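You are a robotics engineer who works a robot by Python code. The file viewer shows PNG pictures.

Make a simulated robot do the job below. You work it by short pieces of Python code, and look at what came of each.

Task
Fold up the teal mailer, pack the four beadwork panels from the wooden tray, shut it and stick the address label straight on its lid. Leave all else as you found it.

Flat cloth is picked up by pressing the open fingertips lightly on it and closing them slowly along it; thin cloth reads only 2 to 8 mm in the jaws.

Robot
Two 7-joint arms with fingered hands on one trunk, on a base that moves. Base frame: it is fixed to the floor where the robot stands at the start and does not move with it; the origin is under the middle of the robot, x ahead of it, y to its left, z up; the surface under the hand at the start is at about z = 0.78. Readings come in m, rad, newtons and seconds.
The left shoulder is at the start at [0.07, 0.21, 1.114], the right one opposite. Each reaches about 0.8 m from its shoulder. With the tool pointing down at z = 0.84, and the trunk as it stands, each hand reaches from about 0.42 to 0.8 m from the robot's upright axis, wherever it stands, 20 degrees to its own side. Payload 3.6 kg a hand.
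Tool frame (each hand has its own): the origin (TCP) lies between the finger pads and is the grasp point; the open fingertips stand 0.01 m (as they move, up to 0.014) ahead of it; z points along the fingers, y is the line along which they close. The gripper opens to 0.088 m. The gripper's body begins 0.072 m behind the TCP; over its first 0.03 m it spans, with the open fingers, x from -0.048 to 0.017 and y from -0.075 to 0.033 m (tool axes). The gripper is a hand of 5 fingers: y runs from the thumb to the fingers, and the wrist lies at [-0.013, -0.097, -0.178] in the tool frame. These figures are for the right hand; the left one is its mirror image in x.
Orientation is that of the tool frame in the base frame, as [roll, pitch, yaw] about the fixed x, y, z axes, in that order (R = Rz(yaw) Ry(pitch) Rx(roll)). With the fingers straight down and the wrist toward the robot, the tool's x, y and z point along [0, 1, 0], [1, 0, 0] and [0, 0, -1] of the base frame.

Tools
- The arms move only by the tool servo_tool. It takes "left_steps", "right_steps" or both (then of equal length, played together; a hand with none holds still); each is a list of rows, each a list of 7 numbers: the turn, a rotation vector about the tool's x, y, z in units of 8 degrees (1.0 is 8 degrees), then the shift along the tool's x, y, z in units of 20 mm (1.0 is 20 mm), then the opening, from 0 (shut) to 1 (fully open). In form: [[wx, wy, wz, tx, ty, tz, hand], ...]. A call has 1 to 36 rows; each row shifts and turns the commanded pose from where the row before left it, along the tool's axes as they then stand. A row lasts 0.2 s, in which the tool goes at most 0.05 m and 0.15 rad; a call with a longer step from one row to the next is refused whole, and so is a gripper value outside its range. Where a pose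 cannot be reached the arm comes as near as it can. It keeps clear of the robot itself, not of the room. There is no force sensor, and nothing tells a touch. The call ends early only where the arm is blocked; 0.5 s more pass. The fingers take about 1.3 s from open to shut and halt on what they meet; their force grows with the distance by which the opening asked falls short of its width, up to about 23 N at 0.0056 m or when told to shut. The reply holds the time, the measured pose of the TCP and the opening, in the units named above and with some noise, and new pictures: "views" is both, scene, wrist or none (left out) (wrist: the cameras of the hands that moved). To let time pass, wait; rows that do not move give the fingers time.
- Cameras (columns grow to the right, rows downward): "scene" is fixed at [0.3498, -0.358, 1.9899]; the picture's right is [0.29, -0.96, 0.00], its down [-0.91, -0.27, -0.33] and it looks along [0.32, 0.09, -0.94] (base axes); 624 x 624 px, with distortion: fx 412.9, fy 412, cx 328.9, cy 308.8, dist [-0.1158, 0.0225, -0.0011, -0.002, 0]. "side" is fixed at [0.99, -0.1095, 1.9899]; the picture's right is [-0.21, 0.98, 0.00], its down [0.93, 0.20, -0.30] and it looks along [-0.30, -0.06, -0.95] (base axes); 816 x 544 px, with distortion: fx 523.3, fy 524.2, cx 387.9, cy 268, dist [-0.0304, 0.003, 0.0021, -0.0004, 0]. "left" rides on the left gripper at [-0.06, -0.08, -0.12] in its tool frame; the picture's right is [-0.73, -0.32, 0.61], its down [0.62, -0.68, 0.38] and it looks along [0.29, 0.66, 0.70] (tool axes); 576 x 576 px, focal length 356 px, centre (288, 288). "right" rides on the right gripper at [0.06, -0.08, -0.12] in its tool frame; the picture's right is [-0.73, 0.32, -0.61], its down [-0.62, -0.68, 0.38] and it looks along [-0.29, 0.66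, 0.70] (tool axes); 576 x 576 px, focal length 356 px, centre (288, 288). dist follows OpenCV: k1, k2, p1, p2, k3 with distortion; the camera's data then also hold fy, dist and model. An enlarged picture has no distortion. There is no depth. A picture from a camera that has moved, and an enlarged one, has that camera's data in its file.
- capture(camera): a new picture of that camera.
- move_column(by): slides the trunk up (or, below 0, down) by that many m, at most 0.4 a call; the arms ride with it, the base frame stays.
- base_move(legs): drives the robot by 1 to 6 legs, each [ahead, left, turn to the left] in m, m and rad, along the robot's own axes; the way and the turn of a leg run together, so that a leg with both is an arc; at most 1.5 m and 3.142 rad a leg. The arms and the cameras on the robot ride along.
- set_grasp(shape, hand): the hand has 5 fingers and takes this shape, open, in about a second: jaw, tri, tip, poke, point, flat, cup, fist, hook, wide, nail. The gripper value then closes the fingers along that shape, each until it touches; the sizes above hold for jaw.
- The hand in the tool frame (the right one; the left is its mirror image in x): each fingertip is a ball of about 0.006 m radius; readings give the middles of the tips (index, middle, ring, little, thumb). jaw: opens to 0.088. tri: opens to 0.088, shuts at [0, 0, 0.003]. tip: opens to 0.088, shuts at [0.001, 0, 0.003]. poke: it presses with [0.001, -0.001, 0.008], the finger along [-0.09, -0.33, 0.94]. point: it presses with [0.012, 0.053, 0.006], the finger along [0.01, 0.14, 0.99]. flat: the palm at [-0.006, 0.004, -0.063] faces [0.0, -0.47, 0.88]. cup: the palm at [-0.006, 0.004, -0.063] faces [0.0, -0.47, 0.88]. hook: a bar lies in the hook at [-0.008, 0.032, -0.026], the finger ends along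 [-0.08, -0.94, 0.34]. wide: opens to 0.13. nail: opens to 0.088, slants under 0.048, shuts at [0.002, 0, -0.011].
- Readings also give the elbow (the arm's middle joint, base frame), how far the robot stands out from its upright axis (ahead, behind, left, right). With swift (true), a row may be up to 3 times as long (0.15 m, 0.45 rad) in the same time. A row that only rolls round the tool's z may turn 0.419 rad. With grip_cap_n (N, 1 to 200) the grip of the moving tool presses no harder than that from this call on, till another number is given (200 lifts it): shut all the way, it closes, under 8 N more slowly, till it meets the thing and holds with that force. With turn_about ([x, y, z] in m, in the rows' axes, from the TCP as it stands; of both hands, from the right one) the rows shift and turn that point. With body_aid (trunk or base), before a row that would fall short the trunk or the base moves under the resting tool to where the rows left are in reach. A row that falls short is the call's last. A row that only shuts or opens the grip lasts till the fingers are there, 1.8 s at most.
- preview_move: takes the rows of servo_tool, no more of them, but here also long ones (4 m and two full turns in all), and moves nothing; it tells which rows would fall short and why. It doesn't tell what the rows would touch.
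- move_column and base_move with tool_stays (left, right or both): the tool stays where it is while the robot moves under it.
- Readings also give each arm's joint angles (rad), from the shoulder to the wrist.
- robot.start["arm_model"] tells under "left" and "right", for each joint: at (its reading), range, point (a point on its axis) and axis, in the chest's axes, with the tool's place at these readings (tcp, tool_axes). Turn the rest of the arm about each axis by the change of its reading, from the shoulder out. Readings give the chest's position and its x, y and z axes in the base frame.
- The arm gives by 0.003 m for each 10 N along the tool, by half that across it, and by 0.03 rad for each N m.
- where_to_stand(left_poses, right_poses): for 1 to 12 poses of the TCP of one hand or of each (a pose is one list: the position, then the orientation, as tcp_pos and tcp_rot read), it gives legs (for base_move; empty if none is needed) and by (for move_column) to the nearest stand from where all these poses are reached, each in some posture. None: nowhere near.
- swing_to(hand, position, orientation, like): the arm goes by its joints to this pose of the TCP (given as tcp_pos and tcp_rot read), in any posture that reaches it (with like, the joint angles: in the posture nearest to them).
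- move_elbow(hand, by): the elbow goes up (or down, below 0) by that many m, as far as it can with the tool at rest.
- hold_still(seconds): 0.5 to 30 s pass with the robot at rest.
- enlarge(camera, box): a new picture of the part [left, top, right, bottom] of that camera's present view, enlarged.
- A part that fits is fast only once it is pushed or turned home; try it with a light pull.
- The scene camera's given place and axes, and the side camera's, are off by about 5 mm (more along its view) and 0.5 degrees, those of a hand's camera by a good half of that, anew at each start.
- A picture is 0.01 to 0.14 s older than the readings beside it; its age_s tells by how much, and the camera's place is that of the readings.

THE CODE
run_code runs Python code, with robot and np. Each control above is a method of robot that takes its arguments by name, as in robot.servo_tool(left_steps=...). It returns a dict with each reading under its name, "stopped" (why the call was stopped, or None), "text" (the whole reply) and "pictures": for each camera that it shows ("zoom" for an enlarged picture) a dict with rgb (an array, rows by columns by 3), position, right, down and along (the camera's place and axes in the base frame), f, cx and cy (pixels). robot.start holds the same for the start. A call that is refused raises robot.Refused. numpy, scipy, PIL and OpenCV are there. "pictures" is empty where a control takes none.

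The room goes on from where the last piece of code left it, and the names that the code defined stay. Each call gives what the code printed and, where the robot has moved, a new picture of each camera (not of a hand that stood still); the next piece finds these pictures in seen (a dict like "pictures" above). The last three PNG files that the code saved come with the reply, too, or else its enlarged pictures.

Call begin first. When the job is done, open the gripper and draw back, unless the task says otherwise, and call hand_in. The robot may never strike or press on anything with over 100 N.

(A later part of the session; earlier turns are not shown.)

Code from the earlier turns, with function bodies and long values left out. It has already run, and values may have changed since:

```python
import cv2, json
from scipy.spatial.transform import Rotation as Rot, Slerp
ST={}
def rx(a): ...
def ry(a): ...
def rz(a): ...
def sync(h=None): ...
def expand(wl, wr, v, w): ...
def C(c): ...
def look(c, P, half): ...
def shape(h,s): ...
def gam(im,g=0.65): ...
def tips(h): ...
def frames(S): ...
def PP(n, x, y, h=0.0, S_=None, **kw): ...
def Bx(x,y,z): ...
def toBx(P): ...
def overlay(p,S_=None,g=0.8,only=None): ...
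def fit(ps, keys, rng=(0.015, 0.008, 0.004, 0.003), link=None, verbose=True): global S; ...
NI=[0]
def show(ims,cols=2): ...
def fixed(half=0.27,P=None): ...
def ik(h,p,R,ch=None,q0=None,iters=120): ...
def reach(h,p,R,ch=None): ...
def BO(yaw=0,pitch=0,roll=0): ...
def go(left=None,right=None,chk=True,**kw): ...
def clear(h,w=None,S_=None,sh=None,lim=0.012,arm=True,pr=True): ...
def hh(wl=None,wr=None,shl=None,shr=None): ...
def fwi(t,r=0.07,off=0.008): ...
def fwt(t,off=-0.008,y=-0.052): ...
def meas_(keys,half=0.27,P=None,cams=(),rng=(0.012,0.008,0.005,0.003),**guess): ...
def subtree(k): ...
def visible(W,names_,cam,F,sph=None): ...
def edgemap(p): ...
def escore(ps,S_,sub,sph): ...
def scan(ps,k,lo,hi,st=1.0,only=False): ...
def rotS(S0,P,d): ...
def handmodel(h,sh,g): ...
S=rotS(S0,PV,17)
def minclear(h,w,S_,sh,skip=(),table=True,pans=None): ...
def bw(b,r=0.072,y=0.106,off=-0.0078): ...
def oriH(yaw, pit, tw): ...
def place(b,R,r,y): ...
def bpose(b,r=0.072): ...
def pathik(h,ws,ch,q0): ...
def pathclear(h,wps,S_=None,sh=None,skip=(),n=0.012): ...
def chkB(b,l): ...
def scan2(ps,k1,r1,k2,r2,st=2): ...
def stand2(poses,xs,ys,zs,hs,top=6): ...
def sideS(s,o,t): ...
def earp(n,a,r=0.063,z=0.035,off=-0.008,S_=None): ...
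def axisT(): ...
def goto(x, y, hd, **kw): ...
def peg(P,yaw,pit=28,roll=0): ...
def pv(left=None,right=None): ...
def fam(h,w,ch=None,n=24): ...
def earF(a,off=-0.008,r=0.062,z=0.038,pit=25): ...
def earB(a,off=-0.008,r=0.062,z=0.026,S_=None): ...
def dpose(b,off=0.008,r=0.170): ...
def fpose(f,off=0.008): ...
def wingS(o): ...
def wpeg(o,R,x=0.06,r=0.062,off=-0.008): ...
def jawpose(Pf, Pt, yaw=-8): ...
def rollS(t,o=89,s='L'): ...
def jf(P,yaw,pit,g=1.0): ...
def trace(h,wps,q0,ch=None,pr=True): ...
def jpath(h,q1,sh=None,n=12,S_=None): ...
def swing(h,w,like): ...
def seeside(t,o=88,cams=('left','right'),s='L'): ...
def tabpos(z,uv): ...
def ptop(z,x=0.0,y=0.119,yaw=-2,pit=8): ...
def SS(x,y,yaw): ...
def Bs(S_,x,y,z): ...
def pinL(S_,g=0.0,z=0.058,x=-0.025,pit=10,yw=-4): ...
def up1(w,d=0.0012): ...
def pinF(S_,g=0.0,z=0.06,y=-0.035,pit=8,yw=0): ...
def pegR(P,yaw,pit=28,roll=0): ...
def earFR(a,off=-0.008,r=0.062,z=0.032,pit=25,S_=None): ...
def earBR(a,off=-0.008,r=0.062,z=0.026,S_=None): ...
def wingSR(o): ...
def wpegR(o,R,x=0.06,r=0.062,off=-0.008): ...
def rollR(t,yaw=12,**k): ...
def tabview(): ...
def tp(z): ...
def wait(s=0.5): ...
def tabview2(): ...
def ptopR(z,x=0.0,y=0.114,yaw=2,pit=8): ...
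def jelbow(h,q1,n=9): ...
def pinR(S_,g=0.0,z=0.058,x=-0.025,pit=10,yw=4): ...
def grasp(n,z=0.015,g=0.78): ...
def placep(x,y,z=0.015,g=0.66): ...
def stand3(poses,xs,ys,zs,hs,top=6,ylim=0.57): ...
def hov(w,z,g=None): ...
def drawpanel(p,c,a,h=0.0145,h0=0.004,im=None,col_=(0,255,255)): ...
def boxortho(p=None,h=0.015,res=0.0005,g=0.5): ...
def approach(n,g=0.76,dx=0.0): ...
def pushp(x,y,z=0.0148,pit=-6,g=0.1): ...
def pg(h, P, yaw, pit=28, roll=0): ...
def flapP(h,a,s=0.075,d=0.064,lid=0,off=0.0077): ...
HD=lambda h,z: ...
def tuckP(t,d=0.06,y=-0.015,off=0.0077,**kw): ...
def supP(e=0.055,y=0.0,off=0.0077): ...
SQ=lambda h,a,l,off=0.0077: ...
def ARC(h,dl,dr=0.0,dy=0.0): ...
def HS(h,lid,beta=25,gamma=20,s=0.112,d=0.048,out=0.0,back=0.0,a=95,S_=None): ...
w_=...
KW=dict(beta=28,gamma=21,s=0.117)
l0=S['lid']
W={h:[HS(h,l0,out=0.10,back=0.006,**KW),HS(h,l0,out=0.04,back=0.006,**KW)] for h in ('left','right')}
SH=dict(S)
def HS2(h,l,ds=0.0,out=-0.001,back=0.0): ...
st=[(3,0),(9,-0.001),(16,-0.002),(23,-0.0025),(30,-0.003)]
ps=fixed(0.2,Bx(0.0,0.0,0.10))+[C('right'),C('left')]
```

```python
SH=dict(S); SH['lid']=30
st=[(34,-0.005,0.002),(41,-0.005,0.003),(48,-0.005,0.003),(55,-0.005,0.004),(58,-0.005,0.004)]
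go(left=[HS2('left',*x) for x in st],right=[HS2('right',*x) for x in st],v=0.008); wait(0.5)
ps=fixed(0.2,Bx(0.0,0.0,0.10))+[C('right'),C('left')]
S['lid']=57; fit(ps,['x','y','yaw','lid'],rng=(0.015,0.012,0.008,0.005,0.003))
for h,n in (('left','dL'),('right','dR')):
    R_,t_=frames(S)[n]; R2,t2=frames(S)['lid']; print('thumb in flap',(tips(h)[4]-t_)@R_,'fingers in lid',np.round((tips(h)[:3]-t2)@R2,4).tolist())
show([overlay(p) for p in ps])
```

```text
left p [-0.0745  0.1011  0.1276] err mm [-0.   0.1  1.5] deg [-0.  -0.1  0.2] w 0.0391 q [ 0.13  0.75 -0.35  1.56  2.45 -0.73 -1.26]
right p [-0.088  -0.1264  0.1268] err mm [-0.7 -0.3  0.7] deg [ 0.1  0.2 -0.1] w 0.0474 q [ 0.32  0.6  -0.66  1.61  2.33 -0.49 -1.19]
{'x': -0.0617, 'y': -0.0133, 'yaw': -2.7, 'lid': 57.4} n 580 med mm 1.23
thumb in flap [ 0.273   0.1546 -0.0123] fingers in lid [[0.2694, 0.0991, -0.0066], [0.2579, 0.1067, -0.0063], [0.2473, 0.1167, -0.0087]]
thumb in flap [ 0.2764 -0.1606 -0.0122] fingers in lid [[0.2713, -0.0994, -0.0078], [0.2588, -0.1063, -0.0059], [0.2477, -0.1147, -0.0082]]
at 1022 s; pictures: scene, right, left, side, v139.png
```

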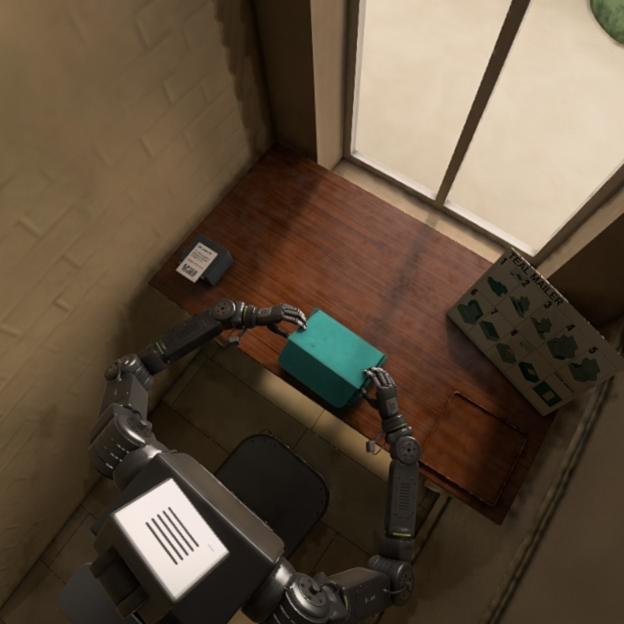

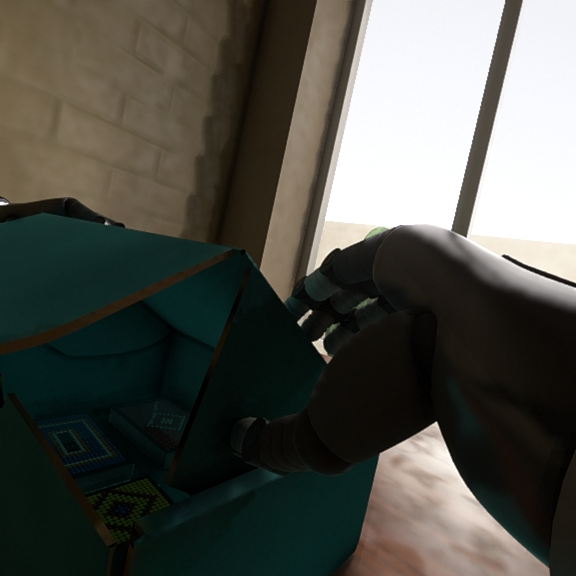

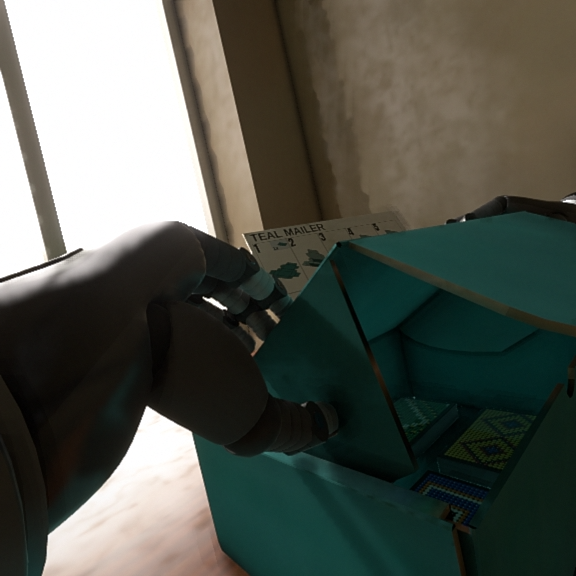

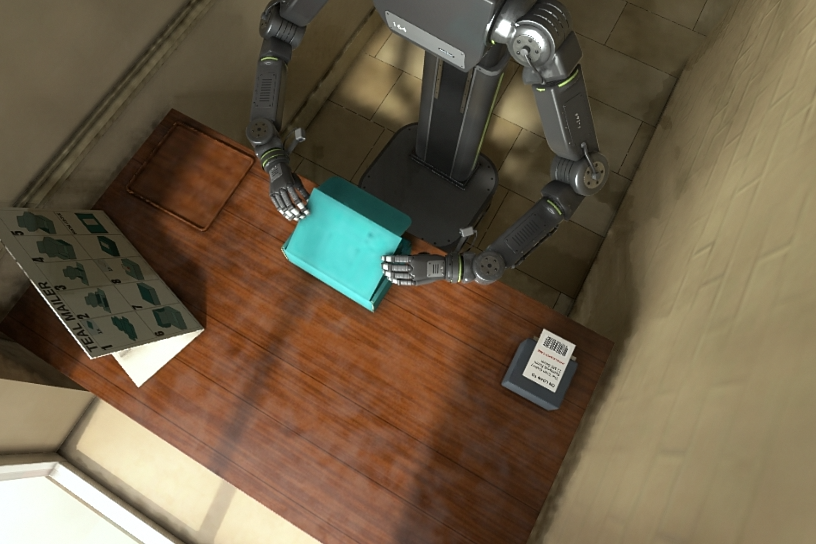

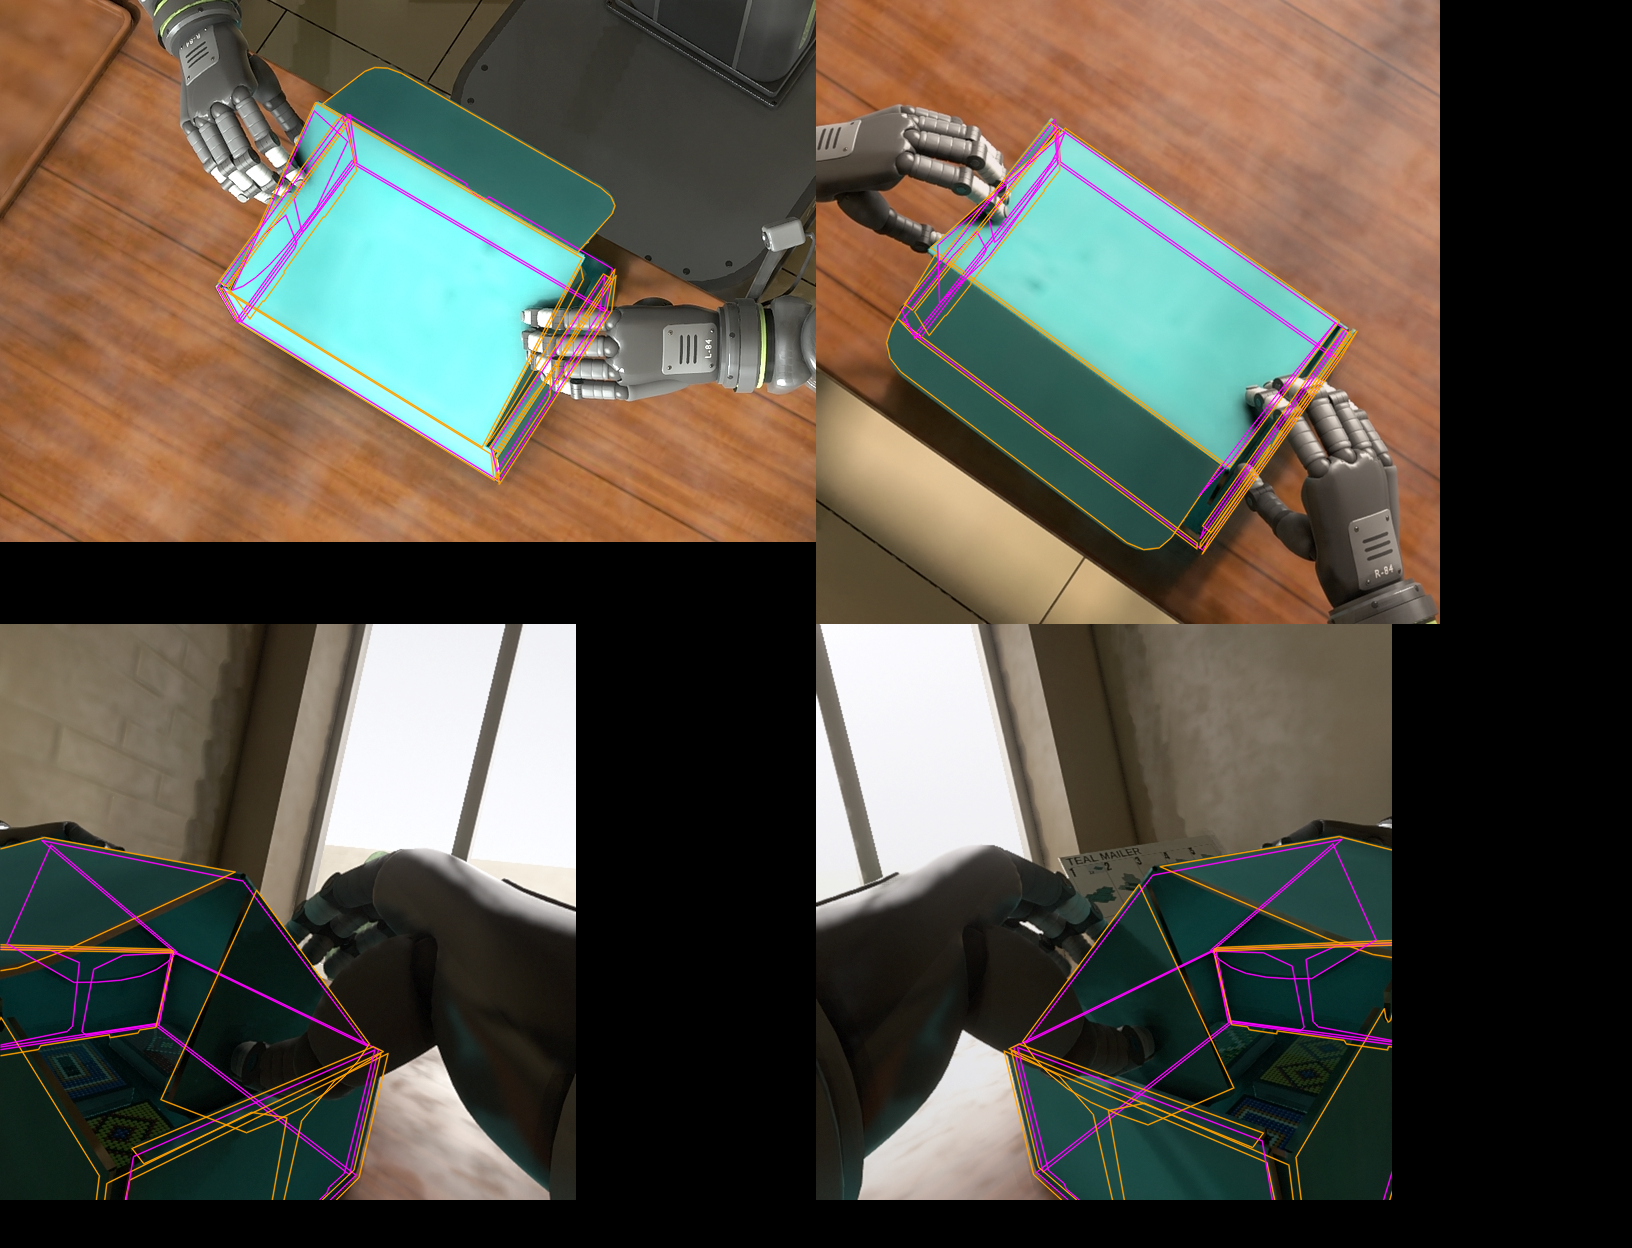

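```python
SH=dict(S)
go(left=[HS2('left',58,-0.003,0.008)],right=[HS2('right',58,-0.003,0.008)],v=0.004,quiet=True)
wait(6)
st=[(54,0.0,0.008),(48,0.0,0.008),(42,0.0,0.009)]
go(left=[HS2('left',*x) for x in st],right=[HS2('right',*x) for x in st],v=0.008)
go(left=[HS2('left',38,0,0.03),HS2('left',38,0,0.09)],right=[HS2('right',38,0,0.03),HS2('right',38,0,0.09)],v=0.02); wait(0.5)
ps=fixed(0.2,Bx(0.0,0.0,0.10))+[C('right'),C('left')]
S.update(dL=89,dR=89); scan(ps,'lid',25,60); fit(ps,['x','y','yaw','lid','tuck','F'],rng=(0.008,0.005,0.003))
show([overlay(p) for p in ps])
```

```text
left p [-0.0657  0.1055  0.1566] err mm [-0.3 -0.2  0.3] deg [ 0.1 -0.4 -0. ] w 0.0485 q [ 0.3   0.94 -0.54  1.64  2.42 -0.61 -0.83]
right p [-0.0767 -0.1297  0.1564] err mm [-0.3  1.7  0.1] deg [-0.1  0.2  0.1] w 0.0477 q [ 0.59  0.76 -0.94  1.66  2.27 -0.38 -0.68]
left p [-0.0568  0.1851  0.1623] err mm [-0.4 -1.3 -0.1] deg [-0.1 -0.1  0. ] w 0.0485 q [ 0.28  1.   -0.43  1.47  2.48 -0.84 -0.82]
right p [-0.0752 -0.2112  0.1629] err mm [-0.2  1.3  0.5] deg [ 0.2  0.  -0.2] w 0.0477 q [ 0.59  0.89 -0.86  1.57  2.44 -0.58 -0.74]
lid=51.0(0.30/0.13) {'x': -0.0629, 'y': -0.0123, 'yaw': -1.8, 'lid': 49.8, 'tuck': 61.0, 'F': 83.5} n 1153 med mm 1.25
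at 1032 s; pictures: scene, right, left, side, v140.png
```

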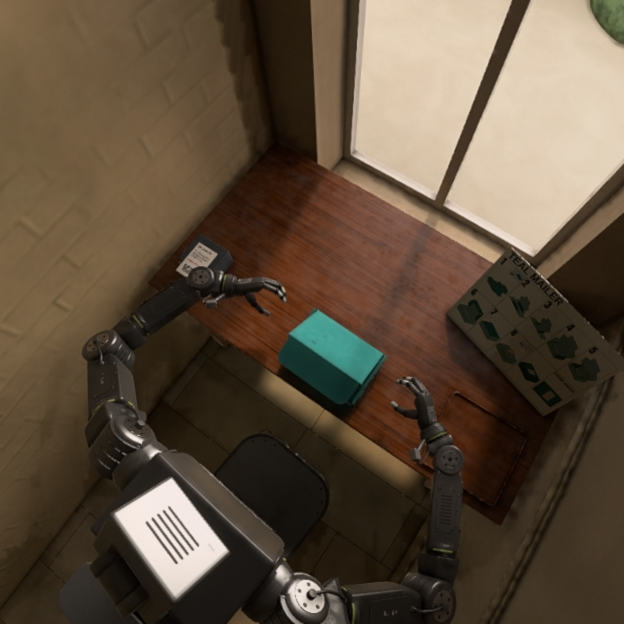

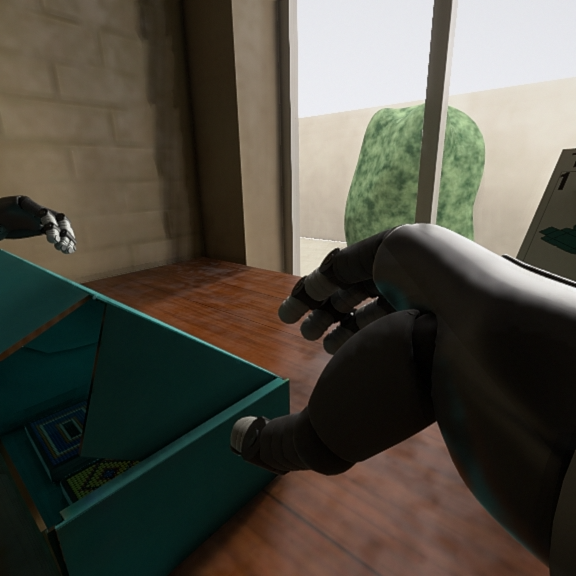

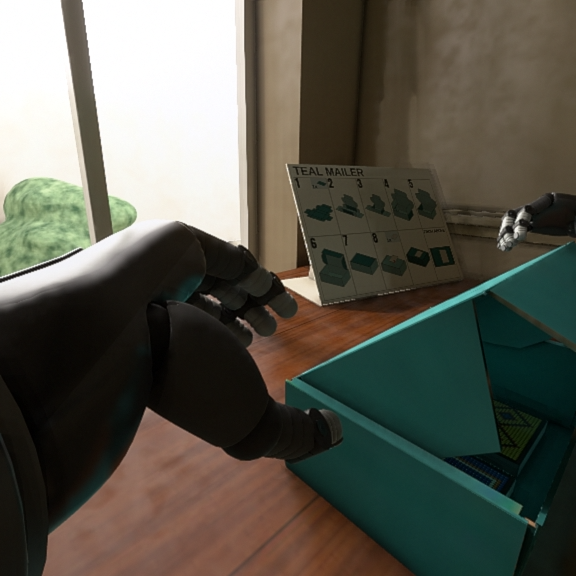

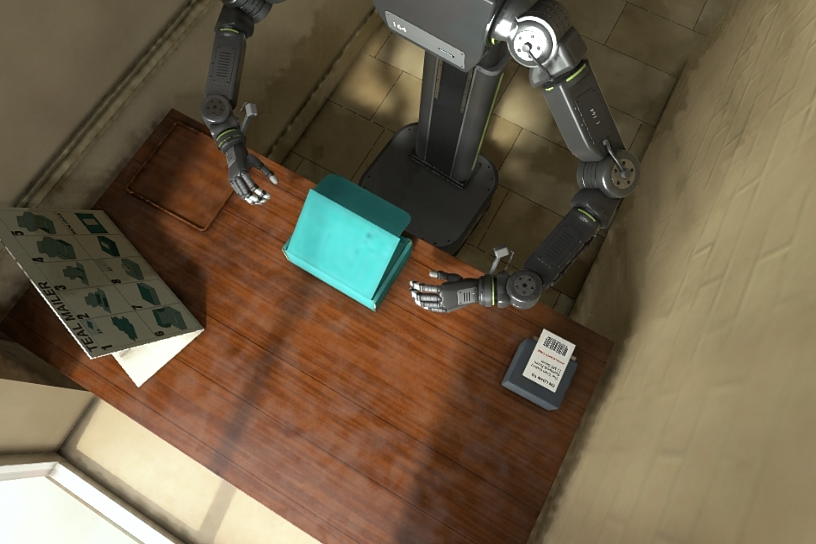

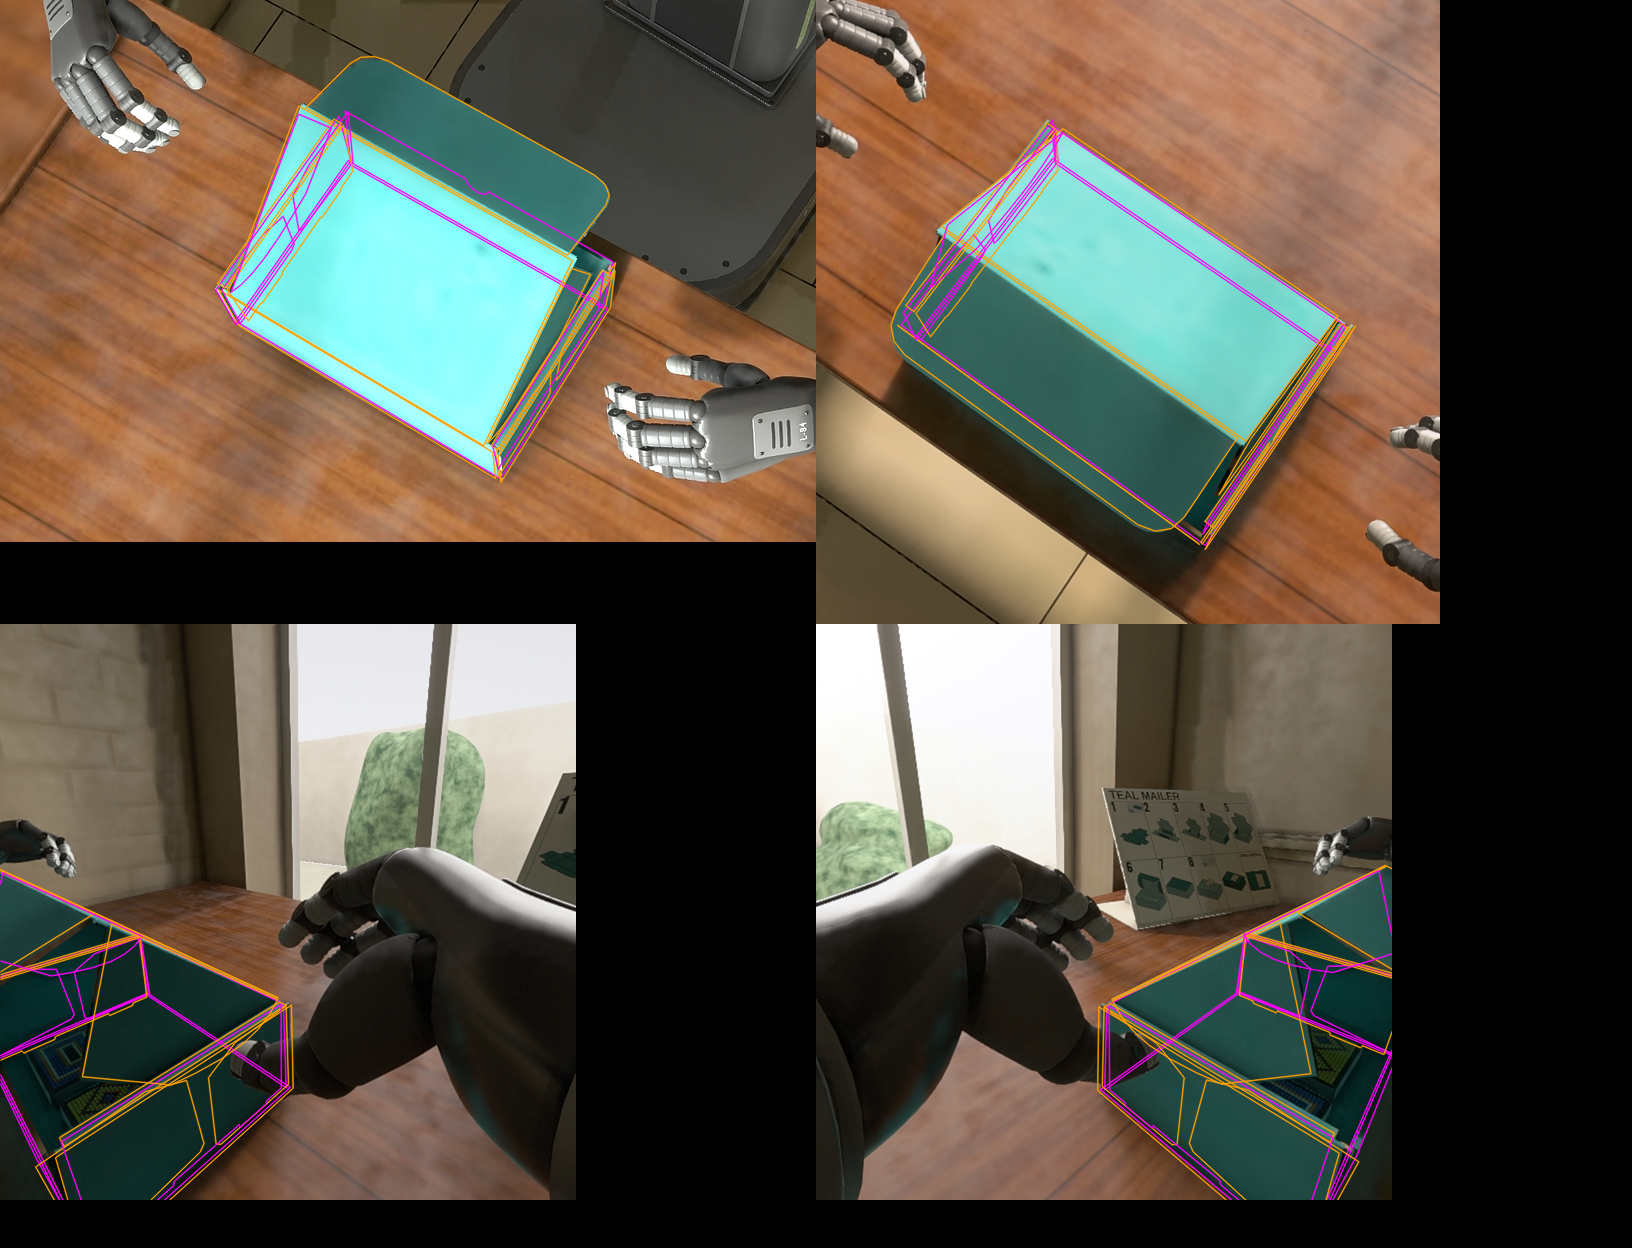

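```python
ims=[]
for c,P in (('side',Bx(-0.083,0.12,0.05)),('scene',Bx(-0.083,-0.12,0.05)),('right',Bx(-0.083,-0.12,0.075)),('left',Bx(-0.083,0.12,0.075))):
    p=look(c,P,0.05); ims.append(gam(p['rgb'],0.55)); ims.append(overlay(p,g=0.55,only=['F','oL','oR','bL','bR']))
show(ims,cols=2)
```

```text
at 1032 s; pictures: none, as the robot has not moved
```

```python
import os
print(NI, os.getcwd(), [ (f,os.path.getsize(f)) for f in sorted(os.listdir('.')) if f.startswith('v14')])
show([cv2.resize(i,None,fx=0.75,fy=0.75,interpolation=cv2.INTER_AREA) for i in ims[:4]],cols=2)
show([cv2.resize(i,None,fx=0.85,fy=0.85,interpolation=cv2.INTER_AREA) for i in ims[4:]],cols=2)
```

```text
[141] /workdir/runs/start0 [('v140.png', 2023599), ('v141.png', 1975816)]
at 1032 s; pictures: v142.png, v143.png
```

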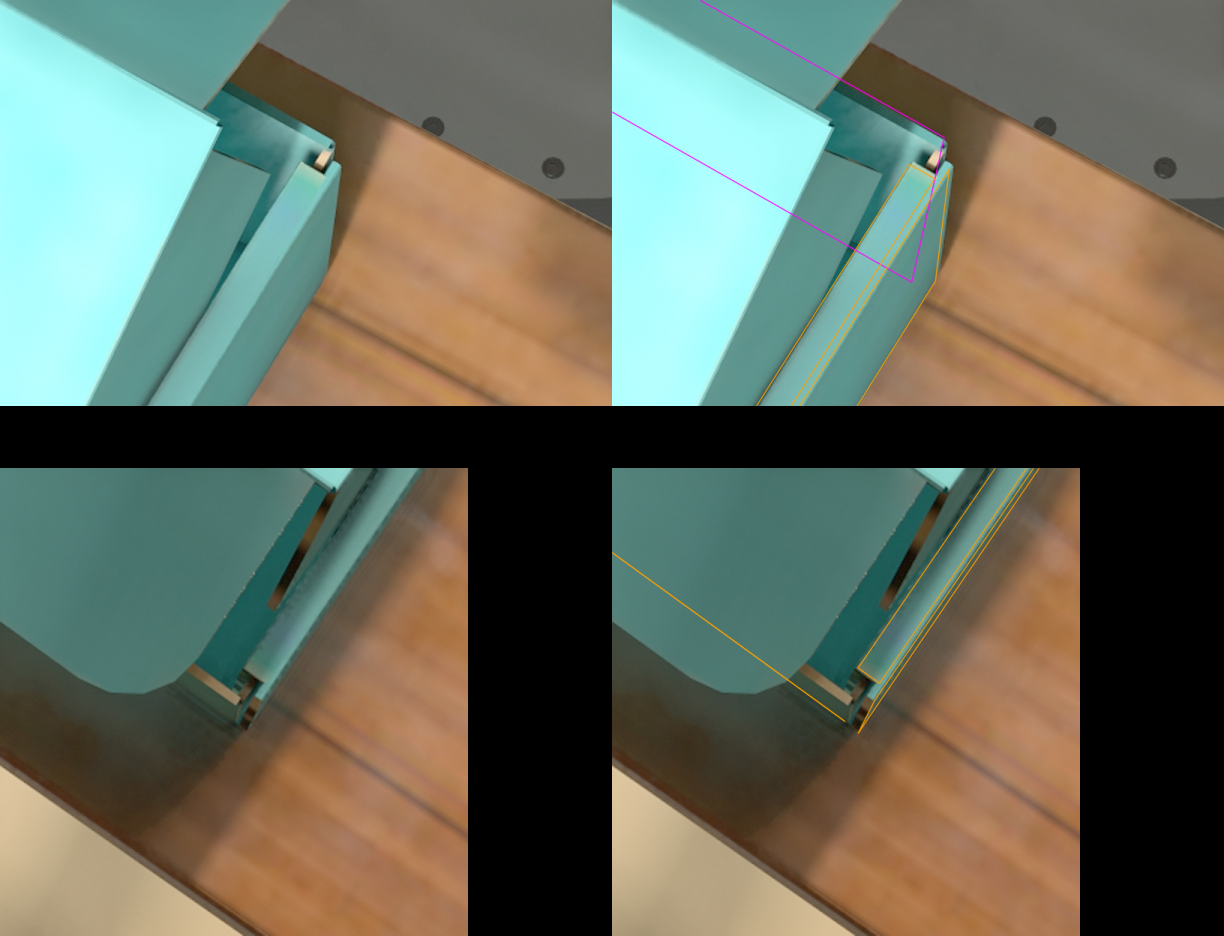

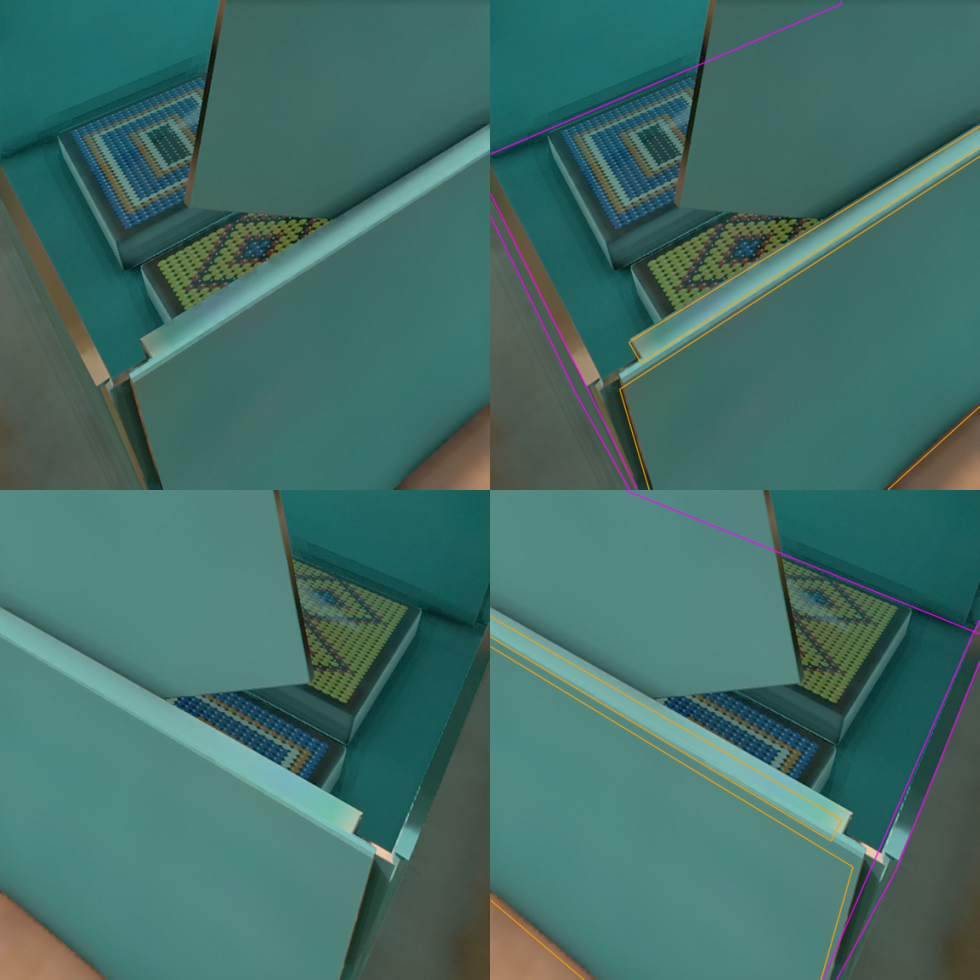

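```python
S['F']=85.5; S['tuck']=61.5
def LT(lid,t,yaw=20,e=0.022,d=0.045,offf=0.0078,offt=0.008,y=-0.002,S_=None):
    S_=S_ or S
    Pf=toBx(PP('lid',0.324-e,0,-offf,S_=S_,lid=lid)); Pt=toBx(PP('tuck',0.324+d,0,-offt,S_=S_,lid=lid,tuck=t))
    R0_=BO(yaw,0); dx=Pf[0]-Pt[0]+0.005*np.sin(np.radians(yaw)); dzz=Pf[2]-Pt[2]; dxx=dx/np.cos(np.radians(yaw)); L=np.hypot(dxx,dzz); pit=np.degrees(np.arctan2(dzz,dxx))
    ty=L/2; g=(ty-0.0065)/0.0435; R=BO(yaw,pit); Pt[1]=y
    return (Bx(*Pt)-R@[0,-ty,0.0035],R,float(np.clip(g,0,1)))
q=None
for lid,t in ((50,61.5),(52,80),(55,95),(58,104),(64,104),(69,104)):
    w_=LT(lid,t); q,e,m,el=ik('right',w_[0],w_[1],None,q)
    print(lid,t,'g %.2f pit %.0f'%(w_[2],np.degrees(np.arcsin(w_[1][2,1]))),'ik %.3f m %.2f'%(e,m),np.round(q,2),np.round(el,2),end=' '); clear('right',w_,{**S,'lid':lid,'tuck':t},'jaw',0.015)
res=[]
for yaw in (-60,-75,-90):
  for pit in (-15,-5,8):
    for roll in (0,15,30):
        wq=pg('left',Bx(0.091,0.02,0.07),yaw,pit,roll); c=minclear('left',wq,S,'point',skip=[('f0','B')]); c0=minclear('left',wq,S,'point',pans=['B'],table=False); r=reach('left',wq[0],wq[1])
        res.append((round(c[0]*1000,1),str(c[1]),c[2],round(c0[0]*1000,1),round(r[2] if r[1]<0.002 else -r[1],2),yaw,pit,roll))
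for r in sorted(res,key=lambda r:-(min(r[0],8)+20*min(r[4],0.3)))[:10]: print(r)
```

```text
50 61.5 g 0.69 pit 1 ik 0.160 m 0.00 [ 2.56 -0.4  -2.57  1.91  2.86  0.23  0.54] [-0.36 -0.13  0.65] right f0/lid:0 th/tuck:1 f1/lid:4 f2/lid:9
52 80 g 0.64 pit 14 ik 0.218 m 0.00 [ 2.49 -0.4  -2.57  2.09  2.86  0.74  0.15] [-0.34 -0.13  0.63] right f0/lid:0 th/tuck:1 f1/lid:3 f2/lid:8
55 95 g 0.58 pit 27 ik 0.016 m 0.00 [ 0.33  0.13 -0.89  2.04  2.86  1.17 -2.55] [-0.43 -0.28  0.14] right f0/lid:0 th/tuck:1 f1/lid:3 f2/lid:7 f0/tuck:15
58 104 g 0.54 pit 36 ik 0.000 m 0.14 [ 0.43  0.3  -1.1   2.03  2.72  1.04 -2.19] [-0.41 -0.33  0.16] right f0/lid:0 th/tuck:1 f1/lid:3 f2/lid:7 f3/lid:13 f0/tuck:15
64 104 g 0.54 pit 42 ik 0.000 m 0.35 [ 0.38  0.34 -1.15  1.99  2.51  0.94 -2.03] [-0.43 -0.34  0.16] right f0/lid:0 th/tuck:1 f1/lid:2 f2/lid:6 f3/lid:12 f0/tuck:15
69 104 g 0.53 pit 47 ik 0.000 m 0.56 [ 0.32  0.34 -1.15  1.94  2.31  0.85 -1.89] [-0.45 -0.34  0.15] right f0/lid:0 th/tuck:1 f1/lid:2 f2/lid:5 th/F:9 f3/lid:11 f0/tuck:15
(np.float64(3.5), 'th', 'lid', np.float64(3.1), np.float64(0.32), -75, -15, 0)
(np.float64(2.0), 'th', 'lid', np.float64(3.0), np.float64(0.38), -60, -15, 0)
(np.float64(1.1), 'th', 'lid', np.float64(1.4), np.float64(0.37), -75, -5, 0)
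(np.float64(2.6), 'f0', 'lid', np.float64(2.2), np.float64(0.22), -90, -15, 0)
(np.float64(2.8), 'f0', 'lid', np.float64(2.2), np.float64(0.21), -90, -5, 0)
(np.float64(1.1), 'th', 'lid', np.float64(1.1), np.float64(0.21), -90, 8, 0)
(np.float64(-1.1), 'th', 'lid', np.float64(0.4), np.float64(0.46), -60, -5, 0)
(np.float64(-1.6), 'th', 'lid', np.float64(0.1), np.float64(0.43), -75, -15, 15)
(np.float64(-1.7), 'f0', 'lid', np.float64(-1.7), np.float64(0.42), -90, -5, 15)
(np.float64(-1.8), 'f0', 'lid', np.float64(-1.8), np.float64(0.41), -90, -15, 15)
at 1032 s; pictures: none, as the robot has not moved
```

```python
BK=(-72,-15,-5)
wl=[pg('left',Bx(0.06,0.23,0.19),-70,5,0),pg('left',Bx(0.12,0.10,0.15),*BK),pg('left',Bx(0.115,0.02,0.12),*BK),pg('left',Bx(0.105,0.02,0.07),*BK)]
w1=LT(50,61.5,offf=0.016,offt=0.016)
wr=[(Bx(-0.03,-0.22,0.25),BO(55,15),0.8),(Bx(-0.06,-0.10,0.26),BO(30,5),0.9),(w1[0]+[0,0,0.045],w1[1],w1[2]),w1]
print(w1[2])
out=expand(None,wr,0.03,0.12)['right']; tr=trace('right',out+[LT(l,t) for l,t in ((50,61.5),(52,80),(55,95),(58,104),(64,104),(69,104))],ST['right_joint angles'],pr=False)
for i in list(range(0,len(out),3))+list(range(len(out),len(tr))): print(i,np.round(tr[i][0],2),'%.3f %.2f'%tr[i][1:3],np.round(tr[i][3],2))
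pathclear('right',wr); pathclear('left',wl,sh='point'); hh(wl[-1],w1,'point','jaw')
print(pv(left=wl,right=wr))
```

```text
0.7873079931823922
0 [ 0.53  0.85 -0.7   1.61  2.14 -0.67 -0.56] 0.000 0.73 [-0.43 -0.48  0.25]
3 [ 0.61  0.9  -0.65  1.77  1.77 -0.8  -0.38] 0.000 0.61 [-0.43 -0.49  0.28]
6 [ 0.82  0.98 -0.78  1.9   1.59 -0.9  -0.3 ] 0.000 0.51 [-0.41 -0.51  0.32]
9 [ 1.1   0.95 -1.07  2.09  1.21 -0.97  0.25] 0.000 0.42 [-0.38 -0.5   0.35]
12 [ 1.58  0.72 -1.58  2.16  0.97 -1.11  1.  ] 0.000 0.30 [-0.31 -0.45  0.43]
15 [ 1.8   0.34 -1.85  1.97  1.01 -1.09  1.38] 0.000 0.33 [-0.26 -0.35  0.49]
18 [ 1.7   0.21 -1.91  1.86  0.92 -1.09  1.49] 0.000 0.33 [-0.24 -0.31  0.46]
19 [ 1.68  0.22 -1.91  1.87  0.87 -1.1   1.51] 0.000 0.32 [-0.24 -0.32  0.45]
20 [ 1.57  0.27 -1.94  1.99  0.45 -1.19  1.7 ] 0.000 0.22 [-0.25 -0.33  0.42]
21 [ 1.32  0.34 -1.87  2.04  0.02 -1.3   1.69] 0.000 0.12 [-0.26 -0.35  0.35]
22 [ 0.96  0.4  -1.64  2.03 -0.34 -1.25  1.49] 0.000 0.16 [-0.31 -0.36  0.26]
23 [ 0.68  0.41 -1.47  1.99 -0.6  -1.12  1.4 ] 0.000 0.30 [-0.37 -0.36  0.2 ]
24 [ 0.51  0.4  -1.37  1.94 -0.81 -0.99  1.42] 0.000 0.42 [-0.4  -0.36  0.18]
right min clear 8.2 mm f0 lid at 37 / 37
left min clear 15.5 mm th lid at 40 / 40
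hands [(60, 'cam', 'f0'), (68, 'cam', 'f1'), (78, 'cam', 'f2')]
17 rows: every row is in reach
True
at 1032 s; pictures: scene, side
```

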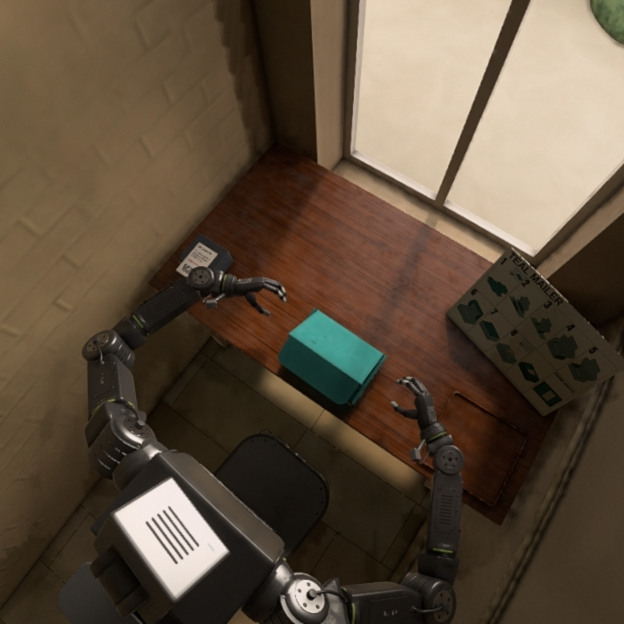

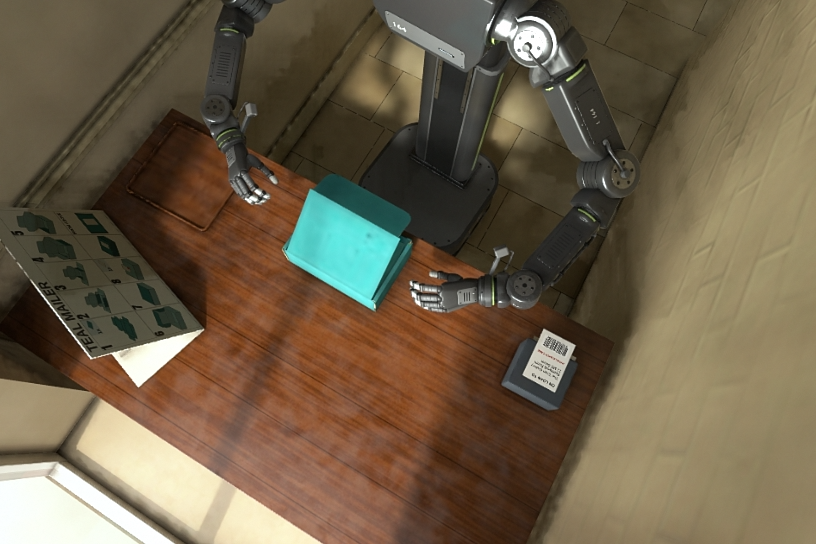

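```python
YW=32
w1=LT(50,61.5,YW,offf=0.016,offt=0.016)
wr=[(Bx(-0.03,-0.22,0.25),BO(55,15),0.8),(Bx(-0.06,-0.10,0.26),BO(40,5),0.9),(w1[0]+[0,0,0.045],w1[1],w1[2]),w1]
shape('left','point'); sync()
go(left=wl,right=wr,v=0.025); wait(0.5); sync()
go(left=[pg('left',Bx(0.0915,0.02,0.07),*BK)],right=[w1],v=0.005); wait(0.5)
ps=fixed(0.18,Bx(0.0,0.0,0.10))+[C('right'),C('left')]
fit(ps,['x','y','yaw','lid','tuck'],rng=(0.008,0.005,0.003))
print('left tip',toBx(tips('left')[0])); R_,t_=frames(S)['tuck']; R2,t2=frames(S)['lid']; print('thumb in tuck',(tips('right')[4]-t_)@R_,'fingers in lid',np.round((tips('right')[:3]-t2)@R2,4).tolist())
for lid,t in ((58,104),(69,104)): clear('right',LT(lid,t,YW),{**S,'lid':lid,'tuck':t},'jaw',0.015)
print(pv(right=[LT(l,t,YW) for l,t in ((50,61.5),(52,80),(55,95),(58,104),(64,104),(69,104))]))
show([overlay(p) for p in ps])
```

```text
left point 0.0 [[-0.0123, 0.0569, -0.0022], [0.0083, -0.0069, -0.0461], [0.021, -0.0086, -0.0491], [0.0304, -0.0078, -0.0515], [-0.016, 0.0298, -0.024]]
left p [0.0423 0.0548 0.0858] err mm [0.4 0.1 1.8] deg [0.2 0.  0. ] w 0.0807 q [ 1.3   0.34 -1.51  0.74  1.77 -1.17 -0.88]
right p [-0.1119  0.0101  0.1902] err mm [ 0.5 -1.3  1.9] deg [-0.2  0.2  0.3] w 0.0811 q [ 1.49  0.29 -1.66  1.85  0.9  -1.14  1.1 ]
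left p [0.0268 0.0555 0.0833] err mm [-1.6  0.3 -0.7] deg [0.2 0.  0. ] w 0.0807 q [ 1.29  0.41 -1.52  0.89  1.75 -1.14 -0.8 ]
right p [-0.1109  0.0123  0.1867] err mm [ 1.5  0.8 -1.6] deg [ 0.1 -0.2 -0.3] w 0.0811 q [ 1.48  0.28 -1.66  1.85  0.87 -1.15  1.12]
{'x': -0.0638, 'y': -0.0124, 'yaw': -1.5, 'lid': 51.0, 'tuck': 62.9} n 704 med mm 1.21
left tip [0.0932 0.0184 0.0705]
thumb in tuck [ 0.3634  0.0001 -0.0171] fingers in lid [[0.2976, 0.0517, -0.0188], [0.2925, 0.0401, -0.0236], [0.2885, 0.0282, -0.0302]]
right f0/lid:0 th/tuck:1 f1/lid:4 f2/lid:10 f0/tuck:14
right f0/lid:0 th/tuck:1 f1/lid:3 f2/lid:7 th/F:9 f0/tuck:15 f3/lid:15
9 rows: every row is in reach
True
at 1043 s; pictures: scene, right, left, side, v144.png
```

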